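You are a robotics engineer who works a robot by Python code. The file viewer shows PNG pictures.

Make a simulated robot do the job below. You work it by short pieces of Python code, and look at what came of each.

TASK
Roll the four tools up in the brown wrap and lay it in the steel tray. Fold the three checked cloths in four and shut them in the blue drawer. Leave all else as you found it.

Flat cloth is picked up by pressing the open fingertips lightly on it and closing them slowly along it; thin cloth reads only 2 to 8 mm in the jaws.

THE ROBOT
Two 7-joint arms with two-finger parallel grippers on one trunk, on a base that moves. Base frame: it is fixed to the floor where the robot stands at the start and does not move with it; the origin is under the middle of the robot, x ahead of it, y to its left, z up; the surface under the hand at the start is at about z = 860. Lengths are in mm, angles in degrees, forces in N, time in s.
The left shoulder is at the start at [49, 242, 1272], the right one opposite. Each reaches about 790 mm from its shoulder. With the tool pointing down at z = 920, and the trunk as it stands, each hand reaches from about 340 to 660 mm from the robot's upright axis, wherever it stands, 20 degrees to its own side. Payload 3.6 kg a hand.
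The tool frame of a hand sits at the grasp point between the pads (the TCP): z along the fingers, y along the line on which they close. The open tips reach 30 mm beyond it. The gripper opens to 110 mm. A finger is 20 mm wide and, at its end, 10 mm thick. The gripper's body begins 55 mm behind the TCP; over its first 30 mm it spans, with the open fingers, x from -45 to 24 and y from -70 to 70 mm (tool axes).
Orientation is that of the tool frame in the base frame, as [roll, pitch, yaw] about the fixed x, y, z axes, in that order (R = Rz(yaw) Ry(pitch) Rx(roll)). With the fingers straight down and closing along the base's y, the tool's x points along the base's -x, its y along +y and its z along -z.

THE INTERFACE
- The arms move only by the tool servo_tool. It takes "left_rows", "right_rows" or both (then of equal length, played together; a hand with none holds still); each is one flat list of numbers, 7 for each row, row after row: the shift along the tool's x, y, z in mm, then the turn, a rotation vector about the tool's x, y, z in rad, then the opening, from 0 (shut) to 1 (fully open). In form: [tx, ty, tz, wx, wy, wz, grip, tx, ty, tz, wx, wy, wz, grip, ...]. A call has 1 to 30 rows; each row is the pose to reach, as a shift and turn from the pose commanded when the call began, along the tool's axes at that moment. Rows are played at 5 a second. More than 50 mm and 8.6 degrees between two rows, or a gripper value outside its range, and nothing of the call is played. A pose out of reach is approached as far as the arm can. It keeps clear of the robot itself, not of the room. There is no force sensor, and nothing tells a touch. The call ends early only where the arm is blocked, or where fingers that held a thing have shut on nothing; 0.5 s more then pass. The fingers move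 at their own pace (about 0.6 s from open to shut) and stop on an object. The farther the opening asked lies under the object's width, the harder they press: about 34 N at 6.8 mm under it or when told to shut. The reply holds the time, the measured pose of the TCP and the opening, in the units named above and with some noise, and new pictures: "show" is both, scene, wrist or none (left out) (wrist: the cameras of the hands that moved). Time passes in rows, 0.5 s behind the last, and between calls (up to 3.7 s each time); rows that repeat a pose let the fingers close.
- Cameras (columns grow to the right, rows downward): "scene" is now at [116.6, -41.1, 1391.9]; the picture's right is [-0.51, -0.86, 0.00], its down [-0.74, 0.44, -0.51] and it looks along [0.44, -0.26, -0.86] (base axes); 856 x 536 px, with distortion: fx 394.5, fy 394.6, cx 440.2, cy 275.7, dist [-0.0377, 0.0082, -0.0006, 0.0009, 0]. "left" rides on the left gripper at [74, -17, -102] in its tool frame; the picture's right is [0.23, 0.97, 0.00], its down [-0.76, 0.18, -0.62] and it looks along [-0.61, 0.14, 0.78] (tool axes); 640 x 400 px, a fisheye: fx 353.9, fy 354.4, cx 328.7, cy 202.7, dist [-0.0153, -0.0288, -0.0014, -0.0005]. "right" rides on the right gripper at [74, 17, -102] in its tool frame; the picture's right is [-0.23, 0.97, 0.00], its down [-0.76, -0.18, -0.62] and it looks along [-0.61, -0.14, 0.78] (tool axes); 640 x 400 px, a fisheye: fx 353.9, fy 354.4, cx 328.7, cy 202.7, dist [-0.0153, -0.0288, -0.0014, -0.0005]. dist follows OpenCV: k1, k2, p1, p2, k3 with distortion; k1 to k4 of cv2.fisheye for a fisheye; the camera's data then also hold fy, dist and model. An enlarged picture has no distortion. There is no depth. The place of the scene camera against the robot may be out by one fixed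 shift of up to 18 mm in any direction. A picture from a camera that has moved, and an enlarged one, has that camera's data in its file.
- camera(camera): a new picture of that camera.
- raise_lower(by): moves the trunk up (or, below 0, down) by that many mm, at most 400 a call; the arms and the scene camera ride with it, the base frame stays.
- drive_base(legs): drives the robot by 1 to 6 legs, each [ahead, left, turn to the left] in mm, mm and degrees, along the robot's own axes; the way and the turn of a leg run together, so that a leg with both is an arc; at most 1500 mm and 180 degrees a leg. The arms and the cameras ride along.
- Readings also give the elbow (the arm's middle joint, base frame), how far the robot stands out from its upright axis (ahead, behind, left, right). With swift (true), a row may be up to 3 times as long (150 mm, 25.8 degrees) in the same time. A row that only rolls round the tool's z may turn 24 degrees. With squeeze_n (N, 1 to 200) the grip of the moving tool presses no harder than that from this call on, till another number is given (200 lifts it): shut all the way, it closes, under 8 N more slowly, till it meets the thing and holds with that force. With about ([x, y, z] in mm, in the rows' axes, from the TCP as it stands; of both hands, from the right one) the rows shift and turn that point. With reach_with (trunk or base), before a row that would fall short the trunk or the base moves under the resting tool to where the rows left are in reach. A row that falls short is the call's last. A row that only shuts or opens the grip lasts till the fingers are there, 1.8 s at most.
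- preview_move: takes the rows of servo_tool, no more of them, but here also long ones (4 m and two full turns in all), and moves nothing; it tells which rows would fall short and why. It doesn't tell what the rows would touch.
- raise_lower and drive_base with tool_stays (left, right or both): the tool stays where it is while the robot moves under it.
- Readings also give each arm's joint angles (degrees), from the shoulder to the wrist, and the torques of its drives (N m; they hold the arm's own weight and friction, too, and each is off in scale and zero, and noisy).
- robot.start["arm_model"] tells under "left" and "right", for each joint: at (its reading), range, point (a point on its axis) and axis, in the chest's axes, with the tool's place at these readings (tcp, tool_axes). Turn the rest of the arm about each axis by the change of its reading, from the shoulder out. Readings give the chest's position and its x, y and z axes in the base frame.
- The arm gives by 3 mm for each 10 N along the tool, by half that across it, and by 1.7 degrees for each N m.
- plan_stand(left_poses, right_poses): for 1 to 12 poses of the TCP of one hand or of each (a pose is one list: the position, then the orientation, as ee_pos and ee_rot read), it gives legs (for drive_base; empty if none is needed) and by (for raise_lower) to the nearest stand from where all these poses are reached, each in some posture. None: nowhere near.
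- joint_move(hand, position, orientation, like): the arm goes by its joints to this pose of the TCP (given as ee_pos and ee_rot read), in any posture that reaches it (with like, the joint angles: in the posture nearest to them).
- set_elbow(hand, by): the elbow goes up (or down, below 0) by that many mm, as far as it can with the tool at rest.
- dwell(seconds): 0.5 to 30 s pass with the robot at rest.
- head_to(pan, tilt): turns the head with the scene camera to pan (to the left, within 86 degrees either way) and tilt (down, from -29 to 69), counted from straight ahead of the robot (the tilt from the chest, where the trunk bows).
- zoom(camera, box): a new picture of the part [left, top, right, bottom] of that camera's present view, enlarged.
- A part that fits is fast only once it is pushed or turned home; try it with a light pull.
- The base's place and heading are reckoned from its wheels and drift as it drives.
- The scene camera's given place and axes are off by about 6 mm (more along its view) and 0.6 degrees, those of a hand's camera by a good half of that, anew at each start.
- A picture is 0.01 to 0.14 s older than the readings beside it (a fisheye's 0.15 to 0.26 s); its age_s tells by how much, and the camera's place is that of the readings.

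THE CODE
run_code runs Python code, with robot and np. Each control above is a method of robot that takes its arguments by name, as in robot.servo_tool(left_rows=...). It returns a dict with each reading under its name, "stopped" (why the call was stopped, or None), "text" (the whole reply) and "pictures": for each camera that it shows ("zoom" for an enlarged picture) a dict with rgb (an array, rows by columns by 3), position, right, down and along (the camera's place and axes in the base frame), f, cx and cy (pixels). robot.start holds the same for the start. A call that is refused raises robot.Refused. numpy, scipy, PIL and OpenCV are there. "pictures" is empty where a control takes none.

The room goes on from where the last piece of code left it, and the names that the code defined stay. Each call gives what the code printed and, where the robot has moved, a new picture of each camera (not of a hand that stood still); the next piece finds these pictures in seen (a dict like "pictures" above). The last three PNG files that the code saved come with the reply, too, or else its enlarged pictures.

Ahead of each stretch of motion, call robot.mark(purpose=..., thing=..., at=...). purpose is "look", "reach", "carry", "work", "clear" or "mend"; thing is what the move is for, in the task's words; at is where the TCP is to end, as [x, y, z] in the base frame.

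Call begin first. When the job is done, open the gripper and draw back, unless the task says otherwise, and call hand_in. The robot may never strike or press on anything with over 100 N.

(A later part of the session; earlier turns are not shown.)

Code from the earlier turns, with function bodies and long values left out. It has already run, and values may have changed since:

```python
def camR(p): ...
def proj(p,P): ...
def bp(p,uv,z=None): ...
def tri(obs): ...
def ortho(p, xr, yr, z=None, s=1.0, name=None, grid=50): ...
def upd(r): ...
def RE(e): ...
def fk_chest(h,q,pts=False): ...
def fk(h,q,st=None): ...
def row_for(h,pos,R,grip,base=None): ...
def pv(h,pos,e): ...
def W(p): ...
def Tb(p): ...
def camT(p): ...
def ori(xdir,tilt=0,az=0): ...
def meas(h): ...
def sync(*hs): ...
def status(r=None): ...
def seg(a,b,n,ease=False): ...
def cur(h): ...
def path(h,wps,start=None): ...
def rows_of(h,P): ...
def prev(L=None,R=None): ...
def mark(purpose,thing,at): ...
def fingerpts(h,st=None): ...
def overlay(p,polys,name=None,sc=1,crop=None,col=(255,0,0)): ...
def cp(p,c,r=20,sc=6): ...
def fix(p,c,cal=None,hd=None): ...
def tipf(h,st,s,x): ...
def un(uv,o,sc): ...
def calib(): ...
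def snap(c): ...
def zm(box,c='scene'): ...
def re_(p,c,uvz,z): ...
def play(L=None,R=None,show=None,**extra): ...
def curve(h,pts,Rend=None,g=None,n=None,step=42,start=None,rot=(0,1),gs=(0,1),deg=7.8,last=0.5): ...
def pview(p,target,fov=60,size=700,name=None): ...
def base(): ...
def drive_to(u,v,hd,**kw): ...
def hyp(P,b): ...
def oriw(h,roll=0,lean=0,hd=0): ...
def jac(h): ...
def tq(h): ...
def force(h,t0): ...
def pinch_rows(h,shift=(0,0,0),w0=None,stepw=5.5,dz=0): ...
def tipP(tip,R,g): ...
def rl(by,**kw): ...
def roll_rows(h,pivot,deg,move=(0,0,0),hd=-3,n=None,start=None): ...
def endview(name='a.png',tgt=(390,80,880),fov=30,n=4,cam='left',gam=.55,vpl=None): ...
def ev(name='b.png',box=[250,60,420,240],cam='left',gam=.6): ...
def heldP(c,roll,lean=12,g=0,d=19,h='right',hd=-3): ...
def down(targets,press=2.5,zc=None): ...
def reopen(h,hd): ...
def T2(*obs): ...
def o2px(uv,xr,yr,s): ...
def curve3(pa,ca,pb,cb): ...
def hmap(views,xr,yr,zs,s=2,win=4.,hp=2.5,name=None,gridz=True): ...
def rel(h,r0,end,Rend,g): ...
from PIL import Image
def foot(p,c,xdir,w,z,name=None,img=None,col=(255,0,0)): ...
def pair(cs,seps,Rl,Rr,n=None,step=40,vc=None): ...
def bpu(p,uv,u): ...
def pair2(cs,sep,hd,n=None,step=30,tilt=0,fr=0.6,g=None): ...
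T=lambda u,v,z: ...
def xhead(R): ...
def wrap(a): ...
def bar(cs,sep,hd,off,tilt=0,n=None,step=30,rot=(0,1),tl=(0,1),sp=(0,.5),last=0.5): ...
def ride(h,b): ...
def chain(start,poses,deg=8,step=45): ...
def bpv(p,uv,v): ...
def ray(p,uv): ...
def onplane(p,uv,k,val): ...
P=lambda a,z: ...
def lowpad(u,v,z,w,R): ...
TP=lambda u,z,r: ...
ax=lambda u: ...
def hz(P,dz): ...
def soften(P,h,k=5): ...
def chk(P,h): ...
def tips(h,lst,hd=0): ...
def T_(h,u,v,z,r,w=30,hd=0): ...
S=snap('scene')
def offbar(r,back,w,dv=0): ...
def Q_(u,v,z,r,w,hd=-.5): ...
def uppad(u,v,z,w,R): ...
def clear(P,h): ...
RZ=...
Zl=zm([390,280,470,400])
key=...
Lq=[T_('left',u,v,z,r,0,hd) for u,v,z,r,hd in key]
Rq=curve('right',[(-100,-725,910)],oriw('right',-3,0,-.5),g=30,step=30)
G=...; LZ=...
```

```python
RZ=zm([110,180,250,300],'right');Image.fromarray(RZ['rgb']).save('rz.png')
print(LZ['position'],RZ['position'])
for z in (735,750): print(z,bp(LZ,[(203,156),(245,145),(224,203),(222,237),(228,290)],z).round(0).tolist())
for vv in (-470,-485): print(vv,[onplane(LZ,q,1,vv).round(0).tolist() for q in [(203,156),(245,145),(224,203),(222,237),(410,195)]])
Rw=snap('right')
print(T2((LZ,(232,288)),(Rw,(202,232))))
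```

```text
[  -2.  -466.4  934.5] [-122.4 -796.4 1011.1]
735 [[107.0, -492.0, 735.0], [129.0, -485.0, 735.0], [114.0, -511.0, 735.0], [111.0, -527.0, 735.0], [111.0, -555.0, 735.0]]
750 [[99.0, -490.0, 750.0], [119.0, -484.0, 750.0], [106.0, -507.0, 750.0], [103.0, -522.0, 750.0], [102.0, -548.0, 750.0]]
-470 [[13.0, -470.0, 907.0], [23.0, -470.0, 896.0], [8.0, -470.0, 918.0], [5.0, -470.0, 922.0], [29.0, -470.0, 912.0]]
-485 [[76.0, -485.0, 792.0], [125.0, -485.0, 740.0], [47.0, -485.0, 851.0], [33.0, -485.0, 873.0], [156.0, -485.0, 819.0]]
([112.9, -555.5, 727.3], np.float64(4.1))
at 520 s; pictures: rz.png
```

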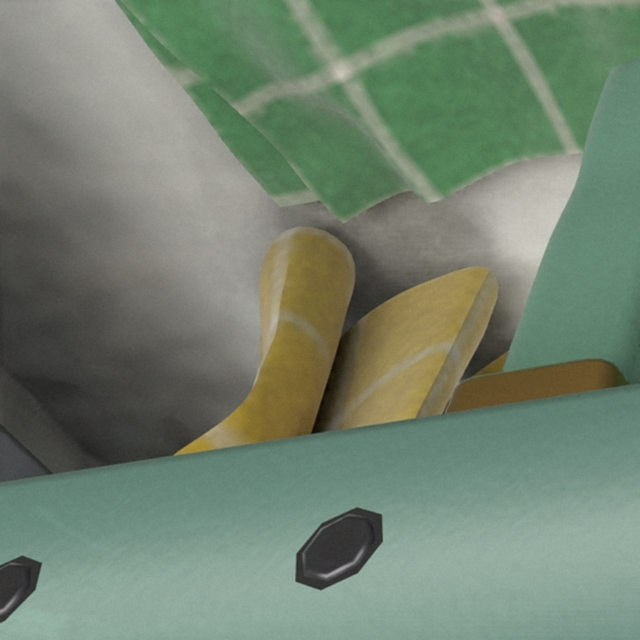

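```python
for u,v,z,r in [(110,-541,895,-15),(110,-541,895,-5),(110,-530,895,0),(120,-520,895,0),(100,-530,895,8),(100,-510,895,10)]:
    print((u,v,z,r));prev([T_('left',115,-541,885,-40,0),T_('left',u,v,z,r,0)],None)
```

```text
(110, -541, 895, -15)
preview(2 rows): every row is in reach
(110, -541, 895, -5)
preview(2 rows): left hand would fall short: row 2 (row 2: joint 2 at its end (1 is at the shoulder); short by 4.0 mm and 6.0 degrees; the last pose is in reach with the trunk moved by -50.0 mm)
(110, -530, 895, 0)
preview(2 rows): left hand would fall short: row 2 (row 2: joint 2 at its end (1 is at the shoulder); short by 5.0 mm and 8.0 degrees; the last pose is in reach with the trunk moved by -100.0 mm)
(120, -520, 895, 0)
preview(2 rows): left hand would fall short: row 2 (row 2: joint 2 at its end (1 is at the shoulder); short by 7.0 mm and 8.0 degrees; the last pose is in reach with the trunk moved by -100.0 mm)
(100, -530, 895, 8)
preview(2 rows): left hand would fall short: row 2 (row 2: joint 2 at its end (1 is at the shoulder); short by 6.0 mm and 15.0 degrees; the last pose is in reach with the trunk moved by -150.0 mm)
(100, -510, 895, 10)
preview(2 rows): left hand would fall short: row 2 (row 2: joint 2 at its end (1 is at the shoulder); short by 8.0 mm and 11.0 degrees; the last pose is in reach with the trunk moved by -100.0 mm)
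at 520 s; pictures: scene
```

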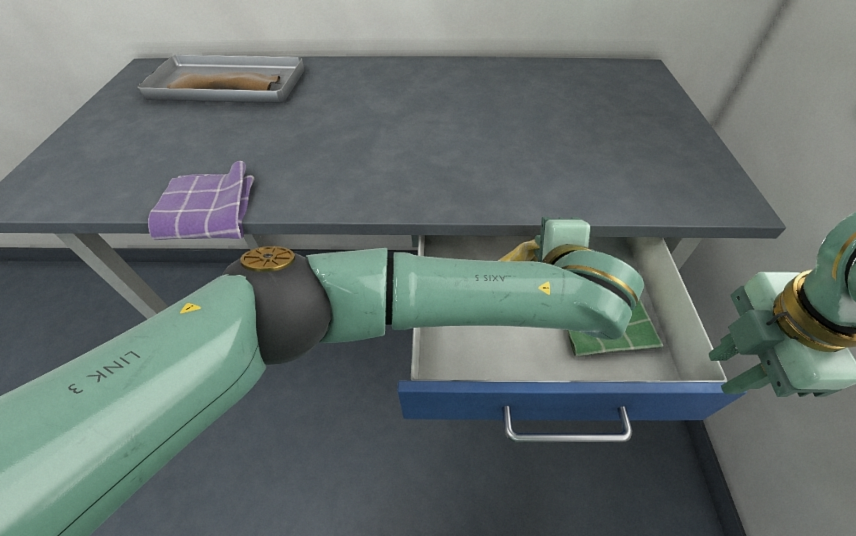

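```python
key=[(118,880,-48),(118,884,-41),(117,887,-34),(116,890,-27),(114,891,-20),(112,892,-15),(110,892,-12)]
Lq=[T_('left',u,-540,z,r,0,-.5) for u,z,r in key]
if prev(Lq,None):
    mark('carry','yellow checked cloth',Lq[-1][0])
    play(Lq,None);status()
    LZ=zm([120,0,520,280],'left');Image.fromarray(LZ['rgb']).save('lz.png')
    RZ=zm([110,180,250,300],'right');Image.fromarray(RZ['rgb']).save('rz.png')
    G=zm([450,190,640,330]);Image.fromarray(G['rgb']).save('g.png')
```

```text
preview(7 rows): every row is in reach
left tcp [ 104.  -539.8  921.3] d [ 0.2  0.1 -0. ] x [0.01, 1.0, 0.0] z [0.21, 0.0, -0.98] grip 3.5 
   q [81.8, -24.0, -69.5, 38.1, 81.7, -105.5, 0.6] tq [13.57, -1.56, 3.4, 3.16, -0.48, -0.11, 0.23] elb [-110.7 -309.1 1104.1]
right tcp [ -99.8 -724.2  910. ] d [0.2 0.8 0. ] x [-0.01, -1.0, 0.0] z [0.05, -0.0, -1.0] grip 29.2 
   q [105.1, 78.9, -113.8, 134.5, 101.7, -89.3, -5.6] tq [7.68, -0.12, 6.21, -0.07, 0.02, -0.08, 0.07] elb [-286.6 -942.3 1173.2]
base [-452.4 -398.5] 0.2 chest [-394.8 -399.5 1178.3] bow 9.0 t 522.2 out [600.0, 320.0, 310.0, 610.0] stopped None
at 522 s; pictures: scene, left, lz.png, rz.png, g.png
```

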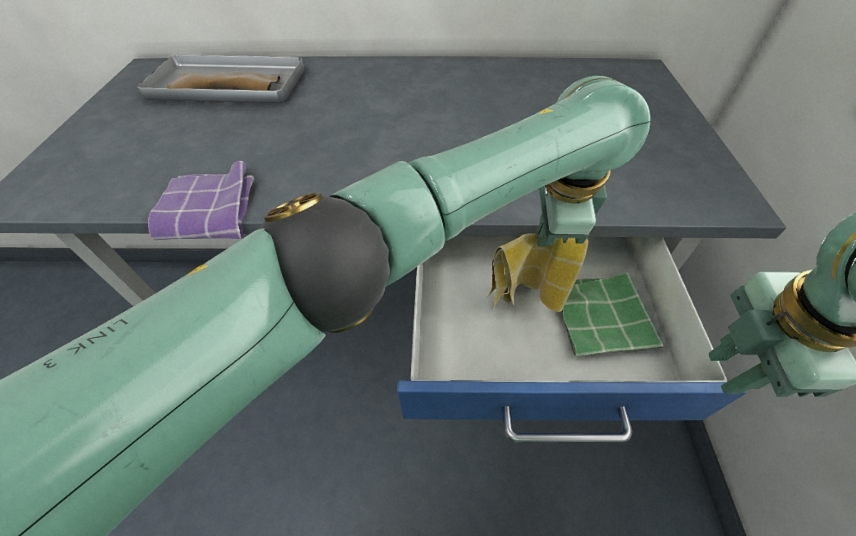

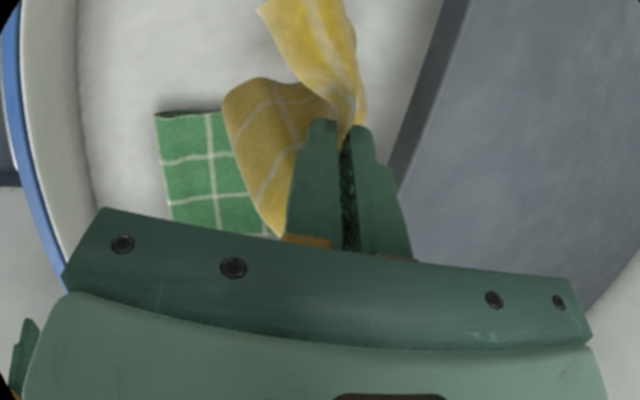

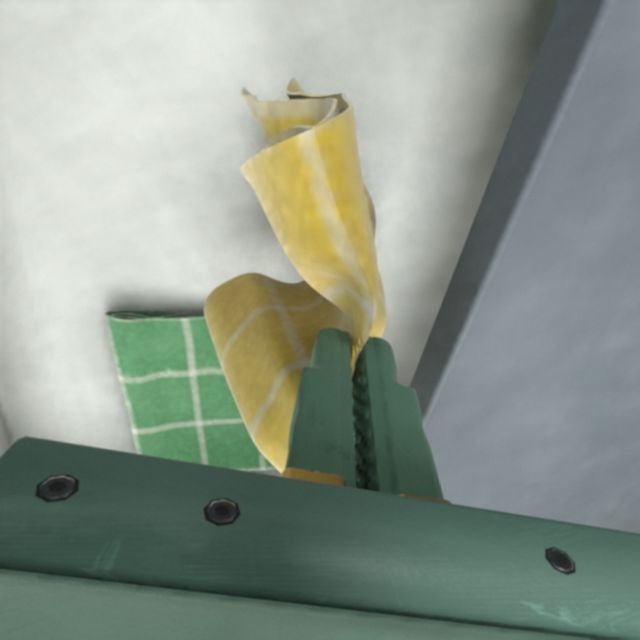

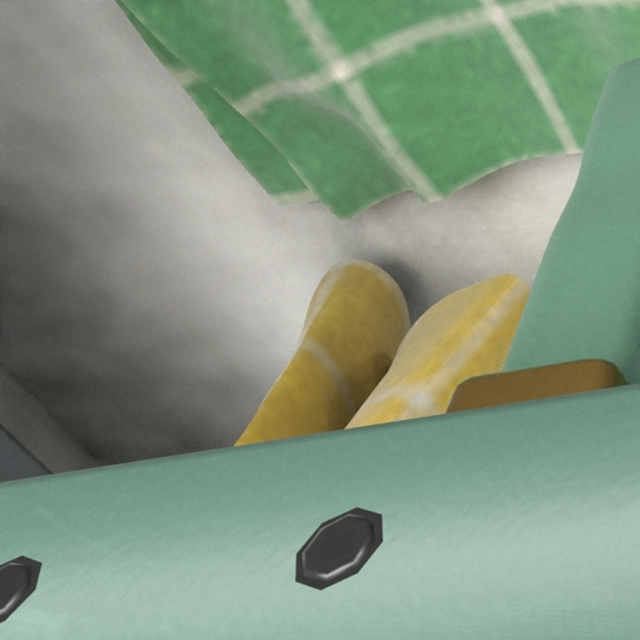

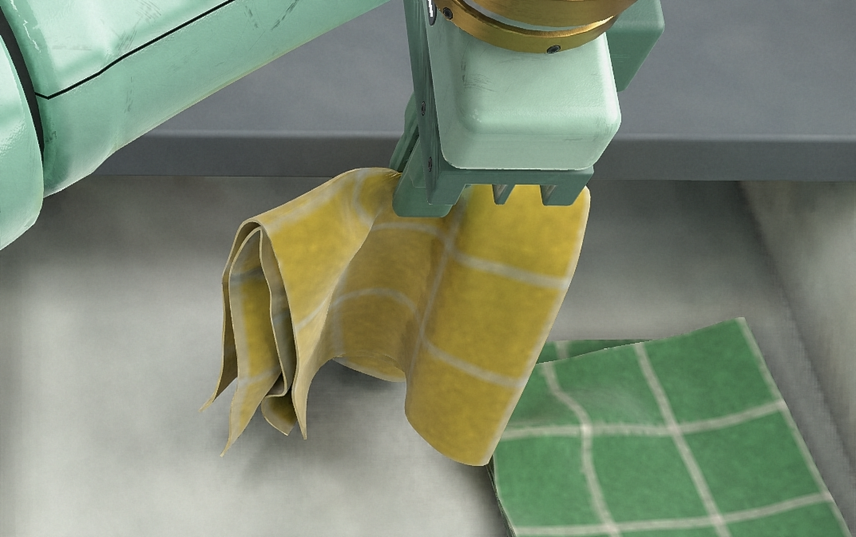

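```python
key=[(92,898,-11),(66,903,-10),(38,904,-9),(14,901,-8),(0,894,-8),(0,886,-8),(12,876,-9),(28,860,-11),(45,842,-13),(62,822,-15),(78,801,-18),(92,782,-21),(103,767,-23),(110,758,-24)]
Lq=[T_('left',u,-540,z,r,0,-.5) for u,z,r in key]
clear(Lq,'left');chk(Lq,'left')
if prev(Lq,None):
    mark('carry','yellow checked cloth',Lq[-1][0])
    play(Lq[:10],None);status()
    LZ=zm([80,0,480,280],'left');Image.fromarray(LZ['rgb']).save('lz.png')
    G=zm([440,250,640,390]);Image.fromarray(G['rgb']).save('g.png')
```

```text
[  92. -540.  898.] panel 160 slab 77 lowest 896 cam [  51. -466. 1024.]
[  66. -540.  903.] panel 152 slab 102 lowest 901 cam [  27. -466. 1030.]
[  38. -540.  904.] panel 128 slab 128 lowest 902 cam [   1. -466. 1032.]
[  14. -540.  901.] panel 107 slab 150 lowest 900 cam [ -21. -466. 1029.]
[   0. -540.  894.] panel 91 slab 162 lowest 893 cam [ -35. -466. 1022.]
[   0. -540.  886.] panel 86 slab 160 lowest 885 cam [ -35. -466. 1014.]
[  12. -540.  876.] panel 92 slab 147 lowest 874 cam [ -25. -466. 1004.]
[  28. -540.  860.] panel 99 slab 130 lowest 858 cam [ -13. -466.  986.]
[  45. -540.  842.] panel 84 slab 109 lowest 840 cam [  -1. -466.  967.]
[  62. -540.  822.] panel 74 slab 87 lowest 819 cam [  12. -466.  945.]
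[  78. -540.  801.] panel 70 slab 66 lowest 798 cam [  22. -466.  921.]
[  92. -540.  782.] panel 72 slab 49 lowest 778 cam [  29. -465.  899.]
[ 103. -540.  767.] panel 73 slab 36 lowest 763 cam [  36. -465.  882.]
[ 110. -540.  758.] panel 73 slab 29 lowest 754 cam [  41. -465.  872.]
left max step 27.5 3.0
preview(14 rows): every row is in reach
left tcp [  54.6 -539.2  851.4] d [0.4 0.7 0.4] x [0.01, 1.0, 0.0] z [0.26, -0.0, -0.97] grip 3.2 
   q [71.5, -17.2, -78.1, 56.2, 75.7, -103.9, 12.6] tq [12.27, -2.63, 4.34, 3.19, -0.56, -0.1, 0.16] elb [-116.1 -276.8 1045.8]
right tcp [ -99.8 -724.3  910.1] d [0.2 0.7 0.1] x [-0.01, -1.0, 0.0] z [0.05, -0.0, -1.0] grip 29.2 
   q [105.2, 78.9, -113.7, 134.6, 101.8, -89.5, -5.6] tq [7.6, -0.37, 6.04, -0.25, 0.03, -0.02, 0.01] elb [-286.8 -942.6 1172.1]
base [-452.4 -398.5] 0.2 chest [-394.4 -399.8 1177.3] bow 9.0 t 524.9 out [540.0, 320.0, 310.0, 610.0] stopped None
at 525 s; pictures: scene, left, lz.png, g.png
```

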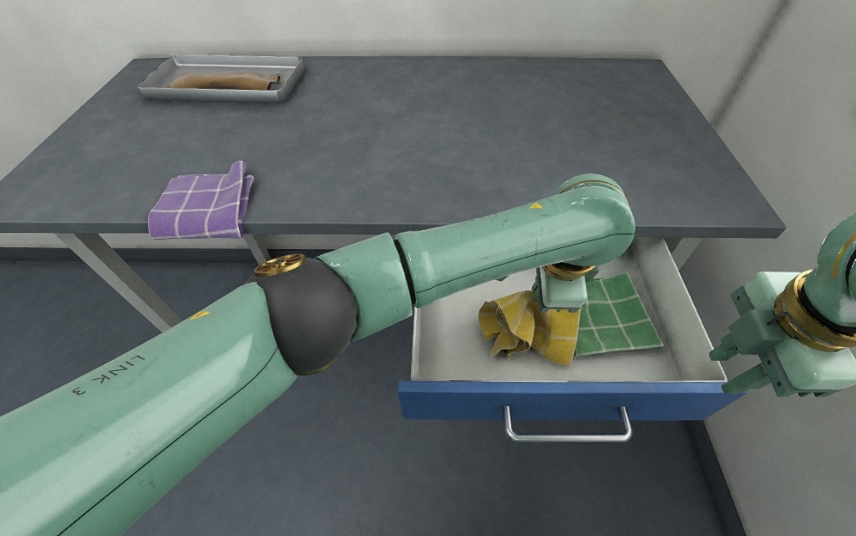

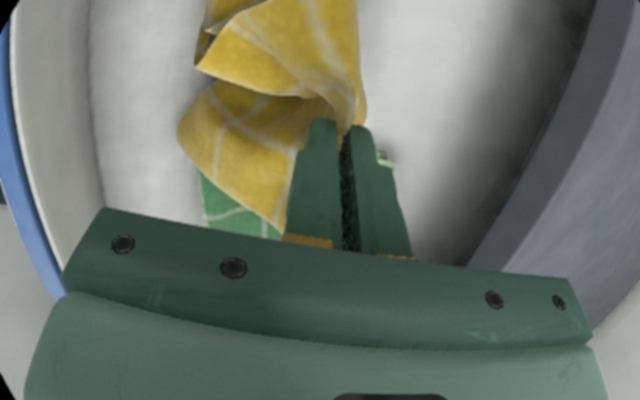

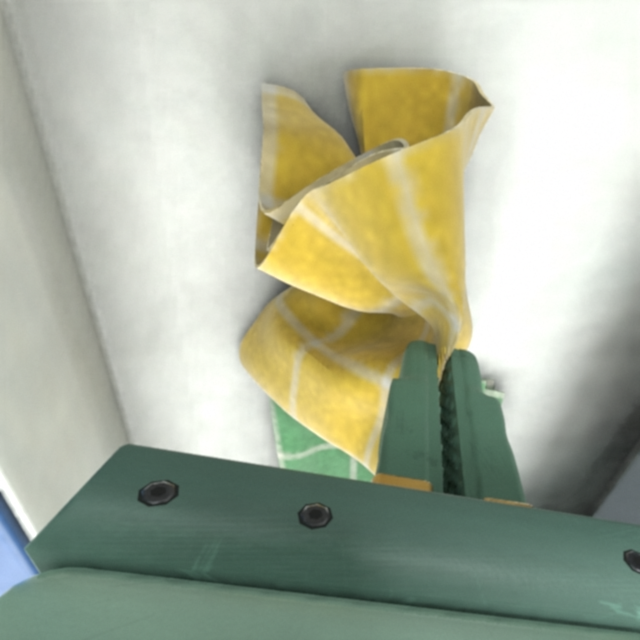

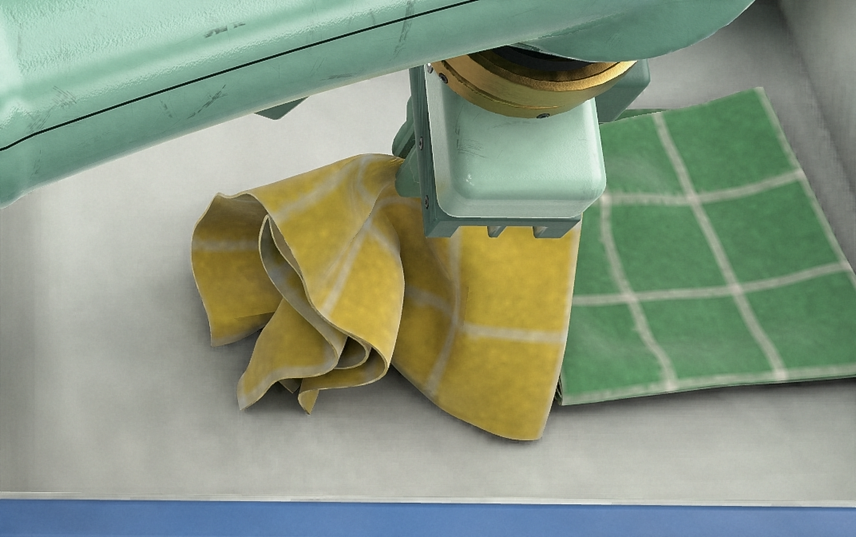

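```python
key=[(80,806,-18),(96,790,-21),(110,775,-24),(120,763,-27),(126,757,-28)]
Lq=[T_('left',u,-540,z,r,0,-.5) for u,z,r in key]
clear(Lq,'left');chk(Lq,'left')
if prev(Lq,None):
    mark('carry','yellow checked cloth',Lq[-1][0])
    play(Lq,None);status()
    LZ=zm([60,0,460,280],'left');Image.fromarray(LZ['rgb']).save('lz.png')
    G=zm([440,240,640,380]);Image.fromarray(G['rgb']).save('g.png')
    RZ=zm([110,150,300,300],'right');Image.fromarray(RZ['rgb']).save('rz.png')
```

```text
[  80. -540.  806.] panel 74 slab 68 lowest 803 cam [  24. -466.  926.]
[  96. -540.  790.] panel 79 slab 51 lowest 786 cam [  33. -465.  907.]
[ 110. -540.  775.] panel 80 slab 36 lowest 771 cam [  41. -465.  889.]
[ 120. -540.  763.] panel 77 slab 26 lowest 758 cam [  46. -465.  873.]
[ 126. -540.  757.] panel 79 slab 21 lowest 752 cam [  50. -465.  866.]
left max step 23.3 3.0
preview(5 rows): left hand would fall short: row 5 (row 5: joint 2 at its end (1 is at the shoulder); short by 7.0 mm and 1.0 degrees; the last pose is in reach with the trunk moved by -100.0 mm)
at 525 s; pictures: scene
```

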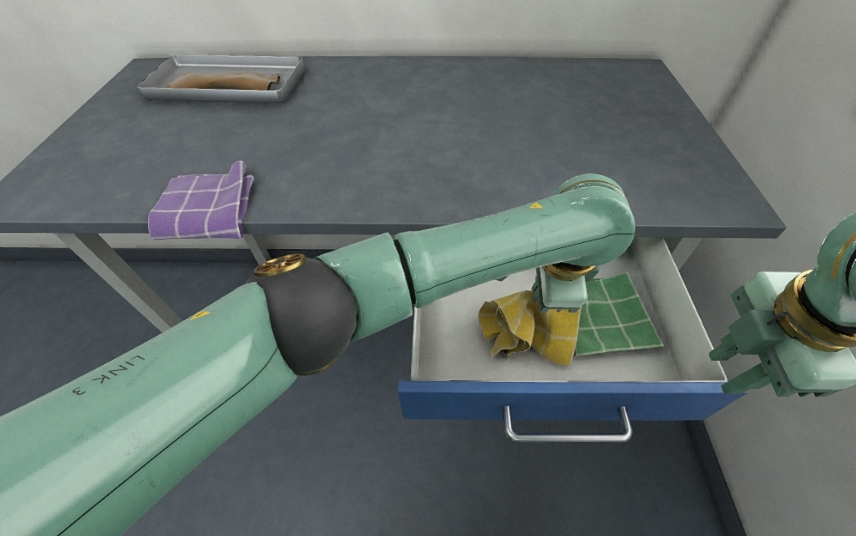

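```python
key=[(80,806,-18),(96,790,-22),(109,776,-26),(118,765,-29)]
Lq=[T_('left',u,-539,z,r,0,-.5) for u,z,r in key]
if prev(Lq,None):
    mark('carry','yellow checked cloth',Lq[-1][0])
    play(Lq,None);status()
    LZ=zm([60,0,460,280],'left');Image.fromarray(LZ['rgb']).save('lz.png')
    G=zm([440,240,640,380]);Image.fromarray(G['rgb']).save('g.png')
    RZ=zm([110,150,300,300],'right');Image.fromarray(RZ['rgb']).save('rz.png')
```

```text
preview(4 rows): every row is in reach
left tcp [ 103.2 -538.8  790.9] d [-0.2  0.1 -0.3] x [0.01, 1.0, 0.0] z [0.48, -0.0, -0.87] grip 3.2 
   q [68.4, -21.8, -87.2, 39.6, 54.5, -78.6, 4.6] tq [13.13, -3.94, 3.61, 2.13, -0.82, -0.07, 0.14] elb [-135.2 -299.7 1034.2]
right tcp [ -99.7 -724.4  910. ] d [0.3 0.6 0. ] x [-0.01, -1.0, 0.0] z [0.05, -0.0, -1.0] grip 29.2 
   q [105.2, 78.9, -113.7, 134.5, 101.8, -89.5, -5.6] tq [7.69, -0.33, 6.21, -0.1, -0.02, -0.01, -0.03] elb [-286.8 -942.6 1172.1]
base [-452.4 -398.5] 0.2 chest [-394.3 -399.9 1177.3] bow 9.0 t 526.1 out [580.0, 320.0, 310.0, 610.0] stopped None
at 526 s; pictures: scene, left, lz.png, g.png, rz.png
```

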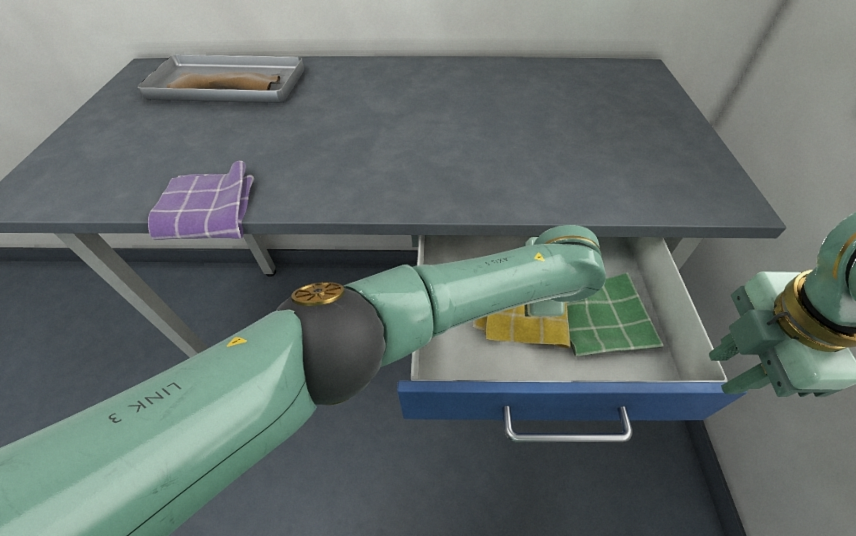

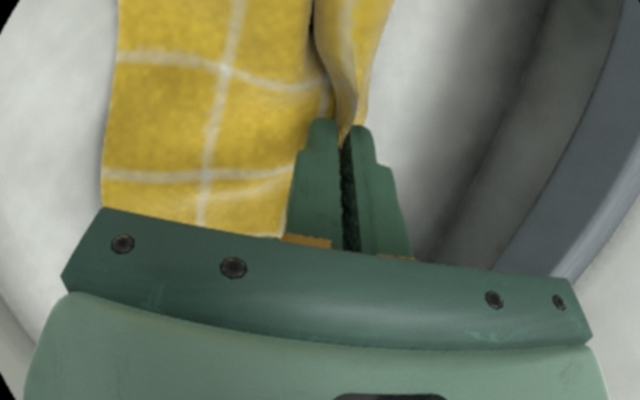

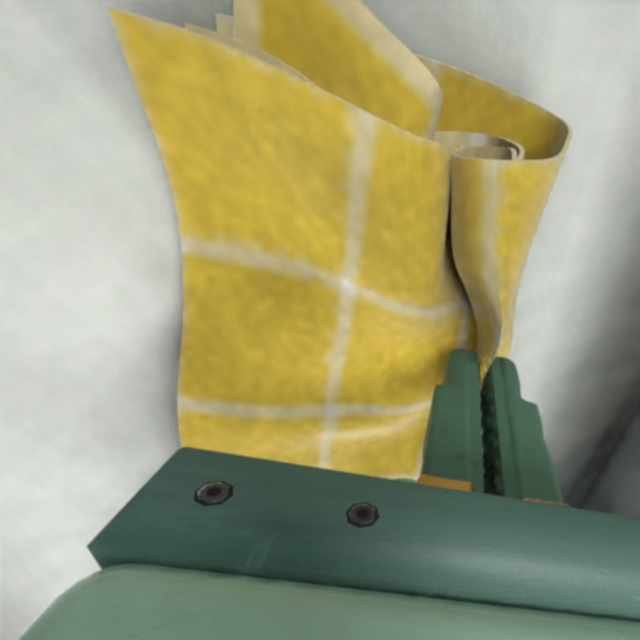

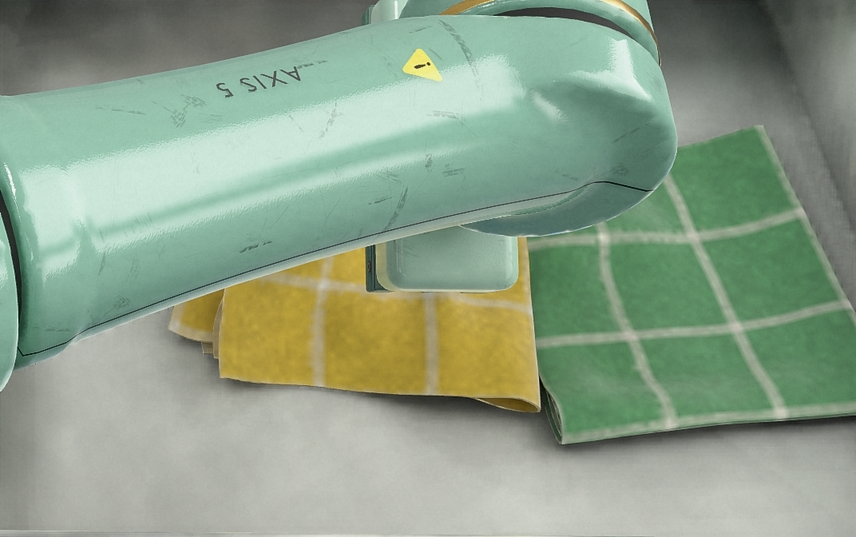

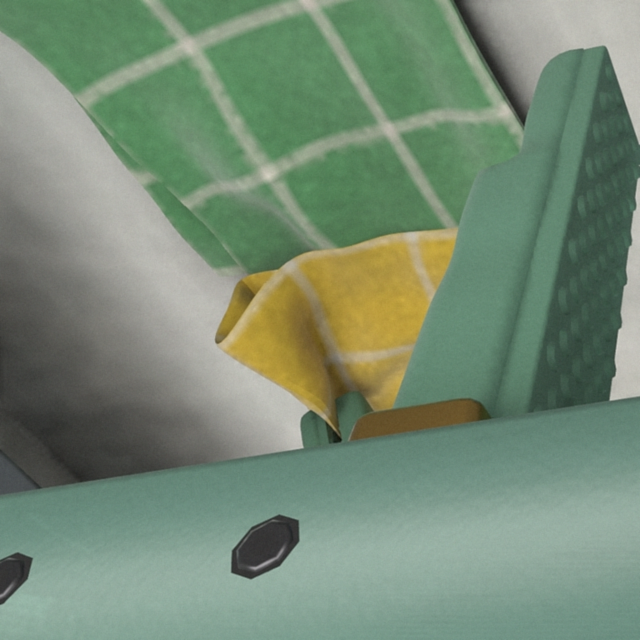

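```python
key=[(124,767,-32,16),(135,768,-37,26),(147,767,-42,26),(158,765,-46,26),(165,764,-48,26),(158,782,-48,26),(135,815,-48,26),(112,850,-48,30)]
Lq=[T_('left',u,-532 if i>1 else -537,z,r,w,-.5) for i,(u,z,r,w) in enumerate(key)]
clear(Lq,'left');chk(Lq,'left')
if prev(Lq,None):
    mark('clear','yellow checked cloth',Lq[-1][0])
    play(Lq,None);status()
    LZ=zm([20,0,420,280],'left');Image.fromarray(LZ['rgb']).save('lz.png')
    RZ=zm([110,150,300,300],'right');Image.fromarray(RZ['rgb']).save('rz.png')
```

```text
[ 124. -537.  767.] panel 71 slab 34 lowest 757 cam [  40. -462.  870.]
[ 135. -537.  768.] panel 74 slab 34 lowest 754 cam [  43. -462.  863.]
[ 147. -532.  767.] panel 72 slab 31 lowest 752 cam [  47. -457.  854.]
[ 158. -532.  765.] panel 64 slab 25 lowest 748 cam [  52. -457.  844.]
[ 165. -532.  764.] panel 61 slab 21 lowest 747 cam [  56. -457.  840.]
[ 158. -532.  782.] panel 69 slab 25 lowest 765 cam [  49. -457.  858.]
[ 135. -532.  815.] panel 67 slab 18 lowest 798 cam [  26. -457.  891.]
[ 112. -532.  850.] panel 71 slab 40 lowest 831 cam [   3. -457.  926.]
left max step 41.9 5.0
preview(8 rows): every row is in reach
left tcp [  90.5 -531.4  870.5] d [0.8 0.4 0.4] x [0.01, 1.0, -0.0] z [0.74, -0.01, -0.67] grip 30.2 
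   q [70.1, -11.6, -89.7, 70.3, 43.3, -97.8, 27.1] tq [12.33, -3.71, 5.33, 2.49, -0.9, -0.38, 0.17] elb [-113.1 -248.8 1030.9]
right tcp [ -99.7 -724.4  909.9] d [ 0.3  0.6 -0.1] x [-0.01, -1.0, 0.0] z [0.05, -0.0, -1.0] grip 29.2 
   q [105.1, 78.9, -113.8, 134.5, 101.7, -89.3, -5.6] tq [7.47, -0.22, 6.11, 0.2, -0.12, 0.06, 0.02] elb [-286.5 -942.5 1173.1]
base [-452.4 -398.5] 0.2 chest [-394.6 -399.8 1178. ] bow 9.0 t 528.7 out [580.0, 320.0, 300.0, 610.0] stopped None
at 529 s; pictures: scene, left, lz.png, rz.png
```

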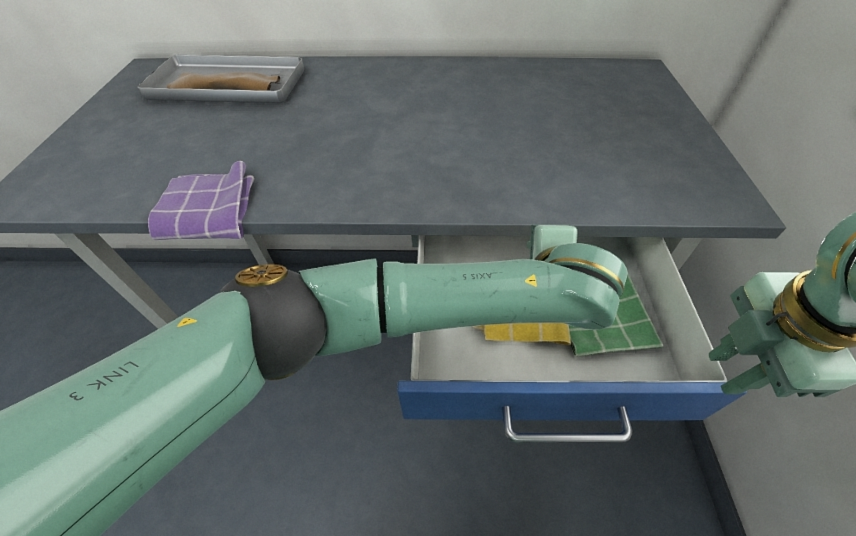

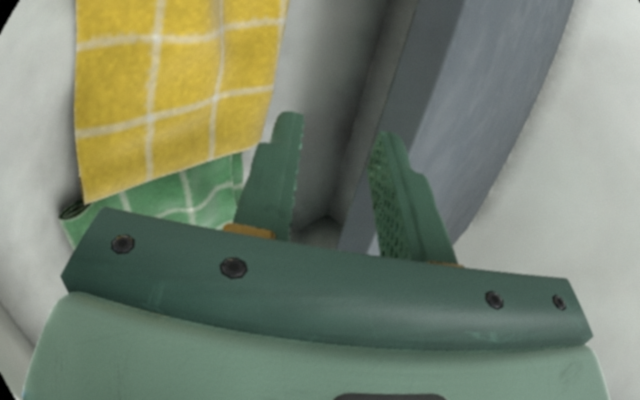

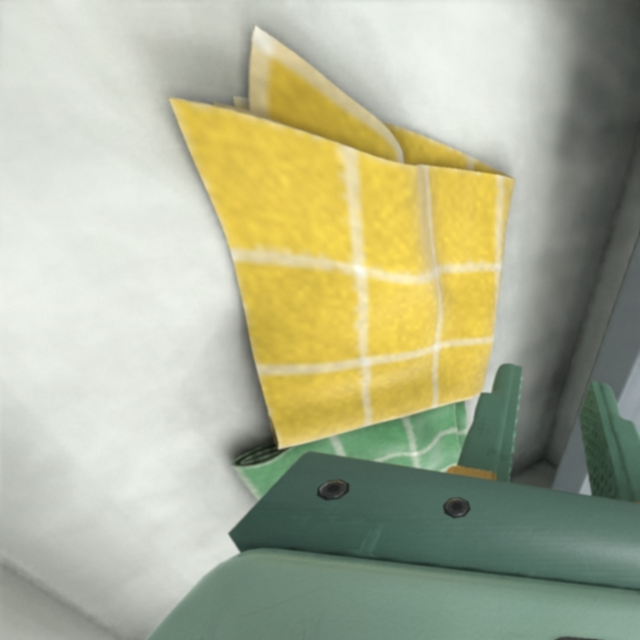

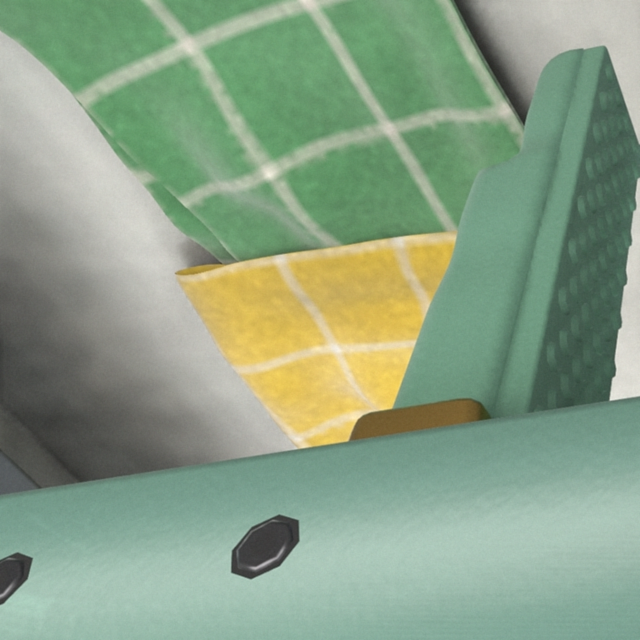

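```python
Pz=zm([130,145,280,255]);Image.fromarray(Pz['rgb']).save('p.png')
S=snap('scene')
print('edge',bp(S,[(100,222.5),(300,223.5)]).round(1),'crease',bp(S,[(152,238),(241,238)],848).round(1))
Rp_=oriw('left',-90,0,0)
pre=lowpad(132,18,830,58,Rp_);print(pre[0])
Lq=curve('left',[(80,-490,925),(80,-330,935),(90,-60,900),pre[0]],Rp_,g=58,step=44,rot=(.3,.95),gs=(.3,.9))
chk(Lq,'left');clear(Lq[:8],'left')
prev(Lq,None)
```

```text
edge [[ 182.6  177.1  858.7]
 [ 176.9 -163.6  858.7]] crease [[156.5  81.6 848. ]
 [155.3 -68.1 848. ]]
[102.  18. 859.]
left max step 43.4 4.8
[ 107. -508.  881.] panel 90 slab 59 lowest 862 cam [  -2. -433.  956.]
[ 103. -471.  903.] panel 103 slab 78 lowest 884 cam [  -6. -396.  978.]
[ 102. -428.  909.] panel 107 slab 83 lowest 890 cam [  -7. -354.  984.]
[ 102. -385.  911.] panel 110 slab 85 lowest 893 cam [  -7. -310.  987.]
[ 104. -342.  914.] panel 107 slab 89 lowest 893 cam [ -10. -267.  982.]
[ 106. -298.  914.] panel 99 slab 90 lowest 890 cam [ -13. -224.  972.]
[ 109. -255.  911.] panel 88 slab 89 lowest 885 cam [ -15. -181.  959.]
[ 112. -212.  908.] panel 74 slab 88 lowest 877 cam [ -16. -138.  945.]
preview(14 rows): every row is in reach
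at 529 s; pictures: scene, p.png
```

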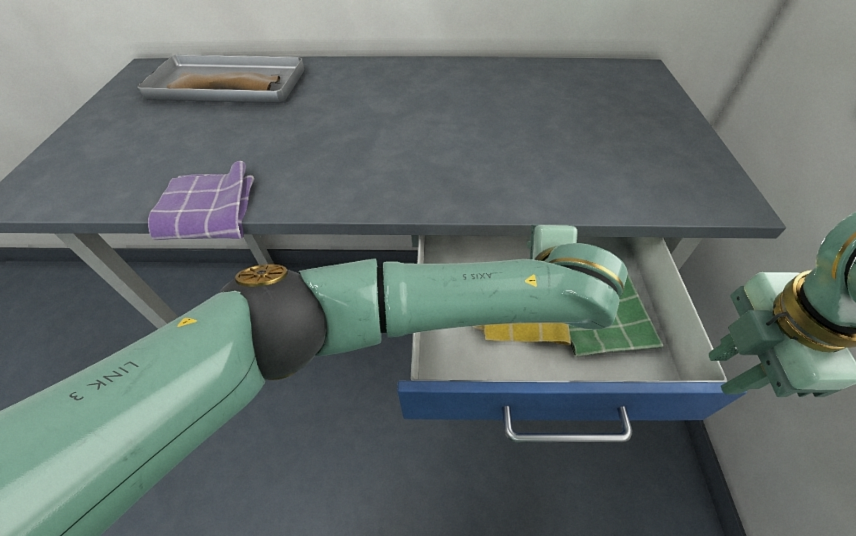

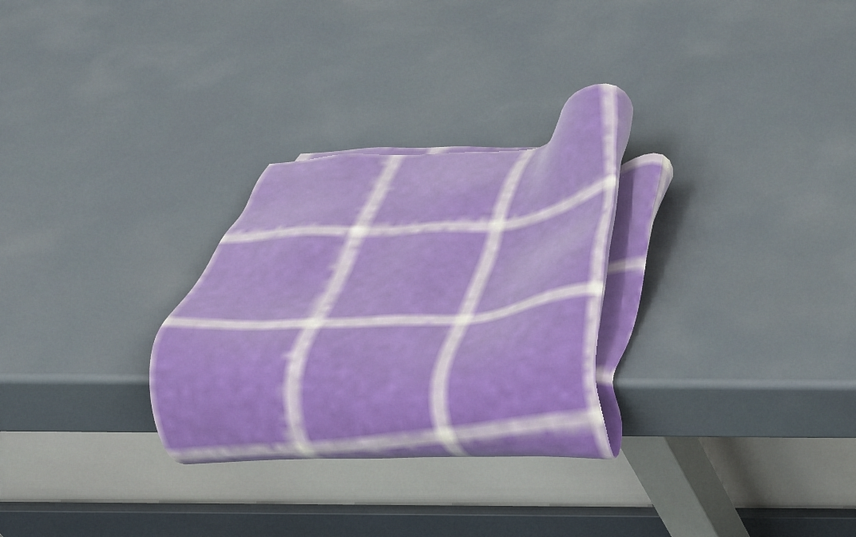

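```python
pre=lowpad(132,12,830,58,Rp_)
Lq=curve('left',[(80,-490,925),(80,-330,935),(90,-60,900),pre[0]],Rp_,g=58,step=44,rot=(.3,.95),gs=(.3,.9))
mark('reach','purple checked cloth',pre[0])
play(Lq[:4],None)
G=zm([450,245,610,365]);Image.fromarray(G['rgb']).save('g.png')
LZ=zm([0,40,300,300],'left');Image.fromarray(LZ['rgb']).save('lz.png')
```

```text
at 530 s; pictures: scene, left, g.png, lz.png
```

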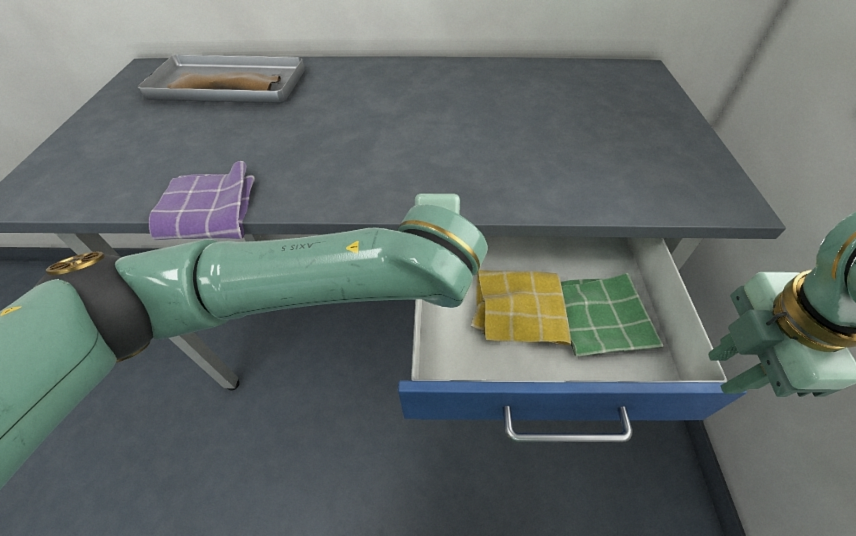

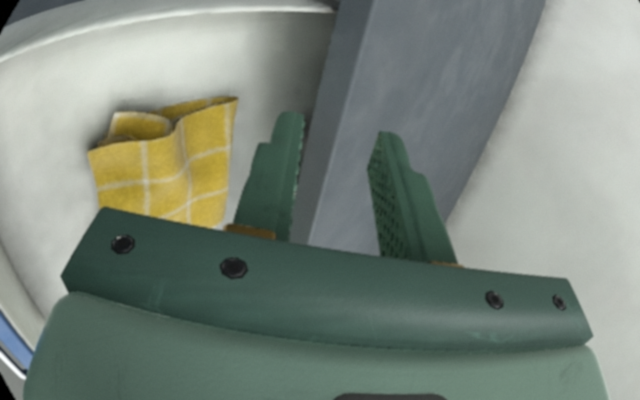

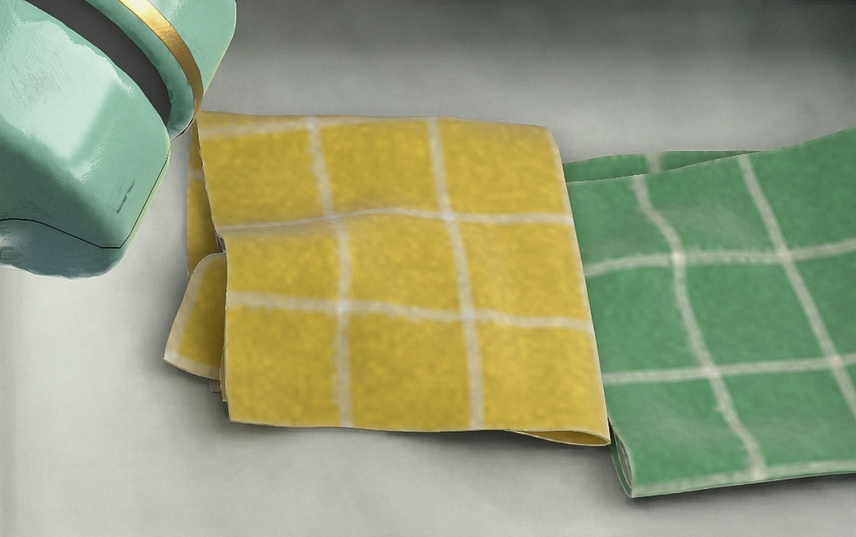

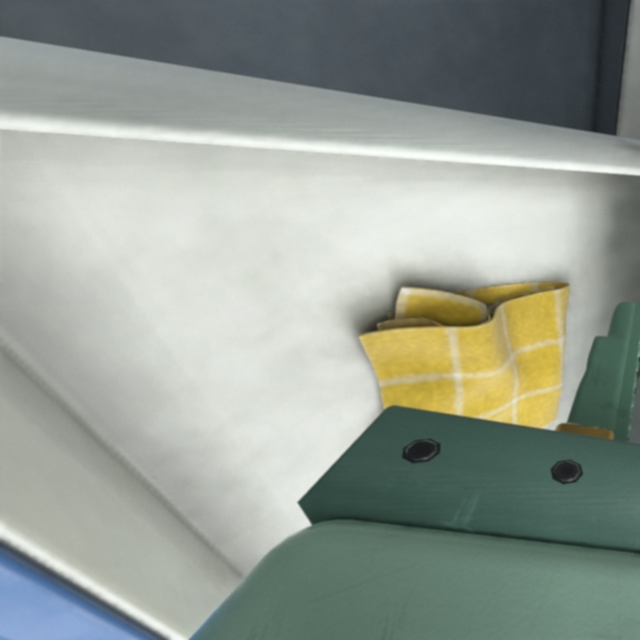

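```python
LZ=zm([80,75,250,200],'left');Image.fromarray(LZ['rgb']).resize((900,900),Image.BICUBIC).save('lz.png')
G2=zm([462,262,532,350]);Image.fromarray(G2['rgb']).save('g.png')
RZ=zm([120,190,260,290],'right');Image.fromarray(RZ['rgb']).save('rz.png')
print(LZ['rgb'].shape,G2['rgb'].shape)
```

```text
(640, 640, 3) (537, 856, 3)
at 530 s; pictures: lz.png, g.png, rz.png
```

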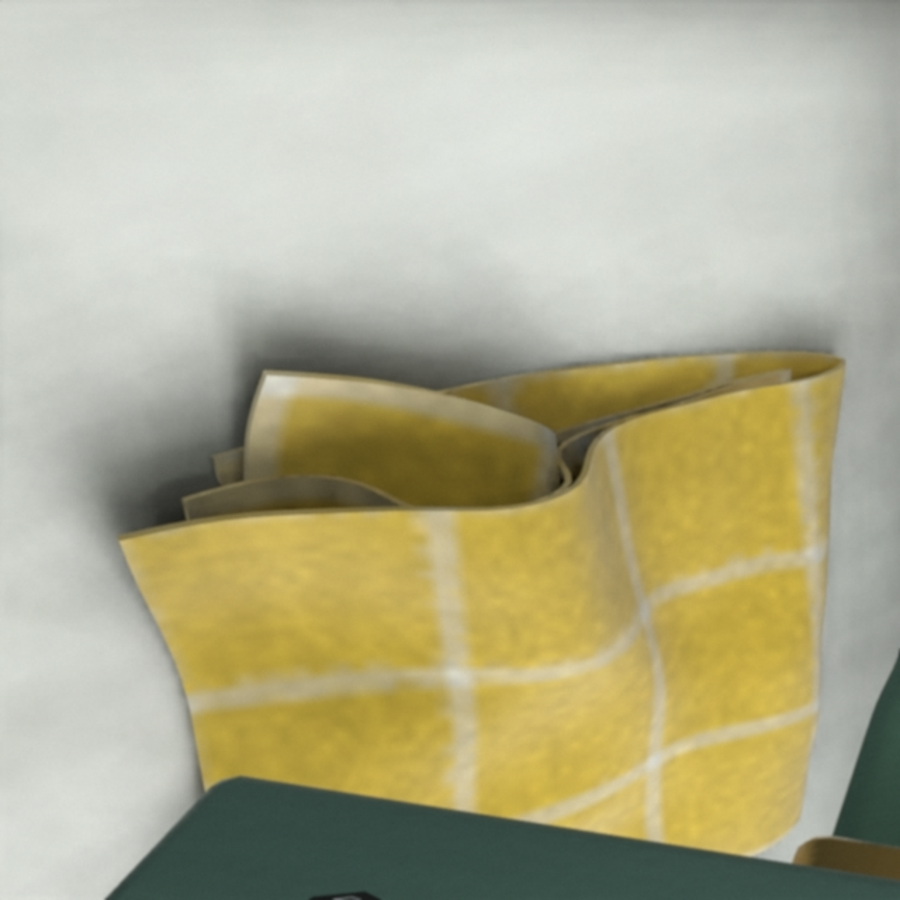

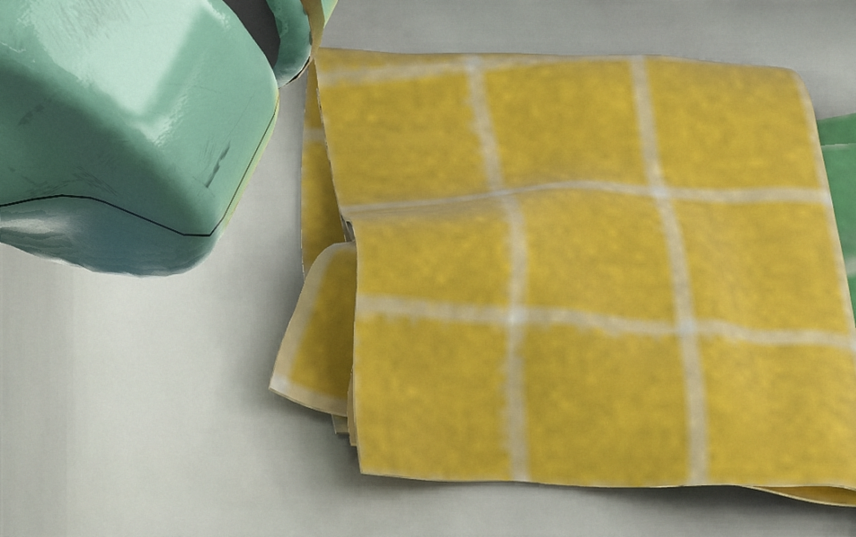

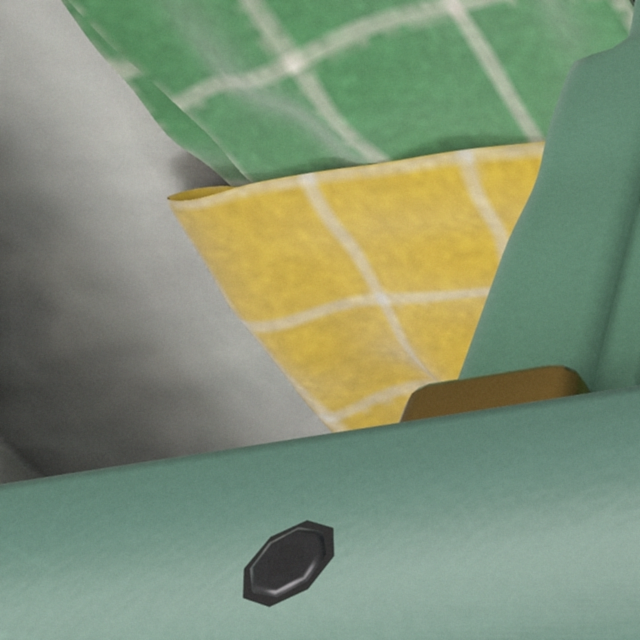

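```python
k=640/900
for nm,a_,b_ in [('L1',(122,540),(361,473)),('L2',(183,498),(350,445)),('L4',(213,455),(335,432)),('L3',(265,373),(269,388)),('L3 bend',(553,433),(333,243)),('ridge',(610,432),(342,210)),('crease',(843,360),(316,48)),('L1 s',(437,510),(357,303)),('x1',(456,678),(516,318)),('x2',(645,610),(505,195)),('L4 s1',(724,357),(304,135))]:
    print(nm,T2((LZ,(a_[0]*k,a_[1]*k)),(G2,b_)))
print(bp(G2,[(347,415)],745).round(0))
```

```text
L1 ([33.8, -469.1, 724.9], np.float64(1.2))
L2 ([46.3, -467.5, 717.7], np.float64(1.5))
L4 ([54.9, -464.5, 709.7], np.float64(1.6))
L3 ([64.8, -445.5, 717.6], np.float64(1.7))
L3 bend ([117.1, -468.5, 716.2], np.float64(0.1))
ridge ([131.8, -472.7, 713.0], np.float64(0.3))
crease ([204.4, -470.4, 703.2], np.float64(1.4))
L1 s ([84.3, -471.4, 733.1], np.float64(0.8))
x1 ([83.3, -518.0, 727.8], np.float64(0.1))
x2 ([134.7, -522.3, 717.7], np.float64(1.0))
L4 s1 ([168.8, -464.3, 702.2], np.float64(0.7))
[  42. -465.  745.]
at 530 s; pictures: none, as the robot has not moved
```

```python
for nm,a_,b_,z in [('L1',(122,540),(361,473),748),('L2',(183,498),(350,445),742),('L4',(213,455),(335,432),734),('L3',(265,373),(269,388),742),('L3 bend',(553,433),(333,243),740),('ridge',(610,432),(342,210),750),('crease',(843,360),(316,48),738),('L1 s',(437,510),(357,303),752),('x1',(456,678),(516,318),746),('L4 s1',(724,357),(304,135),733)]:
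    print(nm,bp(LZ,(a_[0]*k,a_[1]*k),z).round(0),bp(G2,b_,z).round(0))
print(LZ['position'],G2['position'])
Lw=snap('left')
print('wall top/left',bp(Lw,[(100,30),(250,8)],825).round(0),'junction front',bp(Lw,[(5,215),(45,290)],731).round(0))
print(T2((G,(447,217)),(RZ,(378,298))),T2((G,(550,128)),(RZ,(170,200))),T2((G,(572,219)),(RZ,(307,177))))
```

```text
L1 [  29. -454.  748.] [  22. -467.  748.]
L2 [  40. -452.  742.] [  34. -465.  742.]
L4 [  48. -450.  734.] [  43. -462.  734.]
L3 [  57. -432.  742.] [  52. -444.  742.]
L3 bend [ 106. -455.  740.] [ 101. -465.  740.]
ridge [ 113. -451.  750.] [ 106. -467.  750.]
crease [ 180. -451.  738.] [ 175. -466.  738.]
L1 s [  77. -459.  752.] [  73. -469.  752.]
x1 [  77. -503.  746.] [  72. -514.  746.]
L4 s1 [ 150. -448.  733.] [ 145. -460.  733.]
[  -8.8 -311.9  983.9] [-285.4 -388.7 1315.4]
wall top/left [[  28. -347.  825.]
 [ 113. -346.  825.]] junction front [[ -58. -486.  731.]
 [ -55. -586.  731.]]
([113.3, -560.3, 743.3], np.float64(2.4)) ([156.3, -609.1, 743.7], np.float64(3.6)) ([110.6, -609.4, 743.8], np.float64(3.3))
at 530 s; pictures: none, as the robot has not moved
```

```python
Rf=oriw('left',-4,0,-6)
tgt=tipP((97,-455,768),Rf,0)[0]
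Lq=curve('left',[(78,-440,900),(88,-454,840),tgt],Rf,g=50,step=30,rot=(0,.65))
clear(Lq,'left');chk(Lq,'left')
if prev(Lq,None):
    mark('mend','yellow checked cloth',tgt)
    play(Lq,None);status()
    LZ=zm([170,0,480,240],'left');Image.fromarray(LZ['rgb']).save('lz.png')
    G2=zm([440,255,540,355]);Image.fromarray(G2['rgb']).save('g.png')
```

```text
[  99. -402.  900.] panel 110 slab 75 lowest 883 cam [   2. -326.  989.]
[  96. -416.  889.] panel 111 slab 66 lowest 874 cam [  11. -340.  990.]
[  93. -430.  876.] panel 113 slab 58 lowest 864 cam [  22. -353.  987.]
[  90. -440.  861.] panel 113 slab 52 lowest 852 cam [  35. -363.  981.]
[  89. -446.  845.] panel 114 slab 50 lowest 838 cam [  50. -369.  970.]
[  88. -450.  828.] panel 115 slab 49 lowest 825 cam [  66. -373.  958.]
[  91. -454.  804.] panel 108 slab 36 lowest 802 cam [  73. -377.  935.]
[  94. -455.  784.] panel 103 slab 17 lowest 781 cam [  76. -378.  914.]
[  97. -455.  768.] panel 103 slab 7 lowest 766 cam [  79. -379.  898.]
left max step 24.3 7.1
preview(9 rows): every row is in reach
left tcp [  94.5 -454.5  798. ] d [-0.5  0.3  0.1] x [0.11, 0.99, 0.0] z [0.07, -0.01, -1.0] grip 48.2 
   q [69.3, -10.1, -73.2, 45.8, 81.1, -97.9, -12.8] tq [13.61, -2.39, 3.54, 3.44, -0.43, -0.12, 0.22] elb [-109.6 -239.3 1034.2]
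right tcp [ -99.7 -724.4  910.1] d [0.3 0.6 0.1] x [-0.01, -1.0, 0.0] z [0.05, -0.0, -1.0] grip 29.2 
   q [105.0, 78.8, -113.8, 134.4, 101.6, -89.2, -5.6] tq [6.98, 0.07, 6.25, -0.24, -0.02, 0.0, 0.02] elb [-286.4 -941.4 1173. ]
base [-452.4 -398.5] 0.2 chest [-394.7 -400.  1178.3] bow 8.9 t 532.1 out [600.0, 320.0, 300.0, 610.0] stopped None
at 532 s; pictures: scene, left, lz.png, g.png
```

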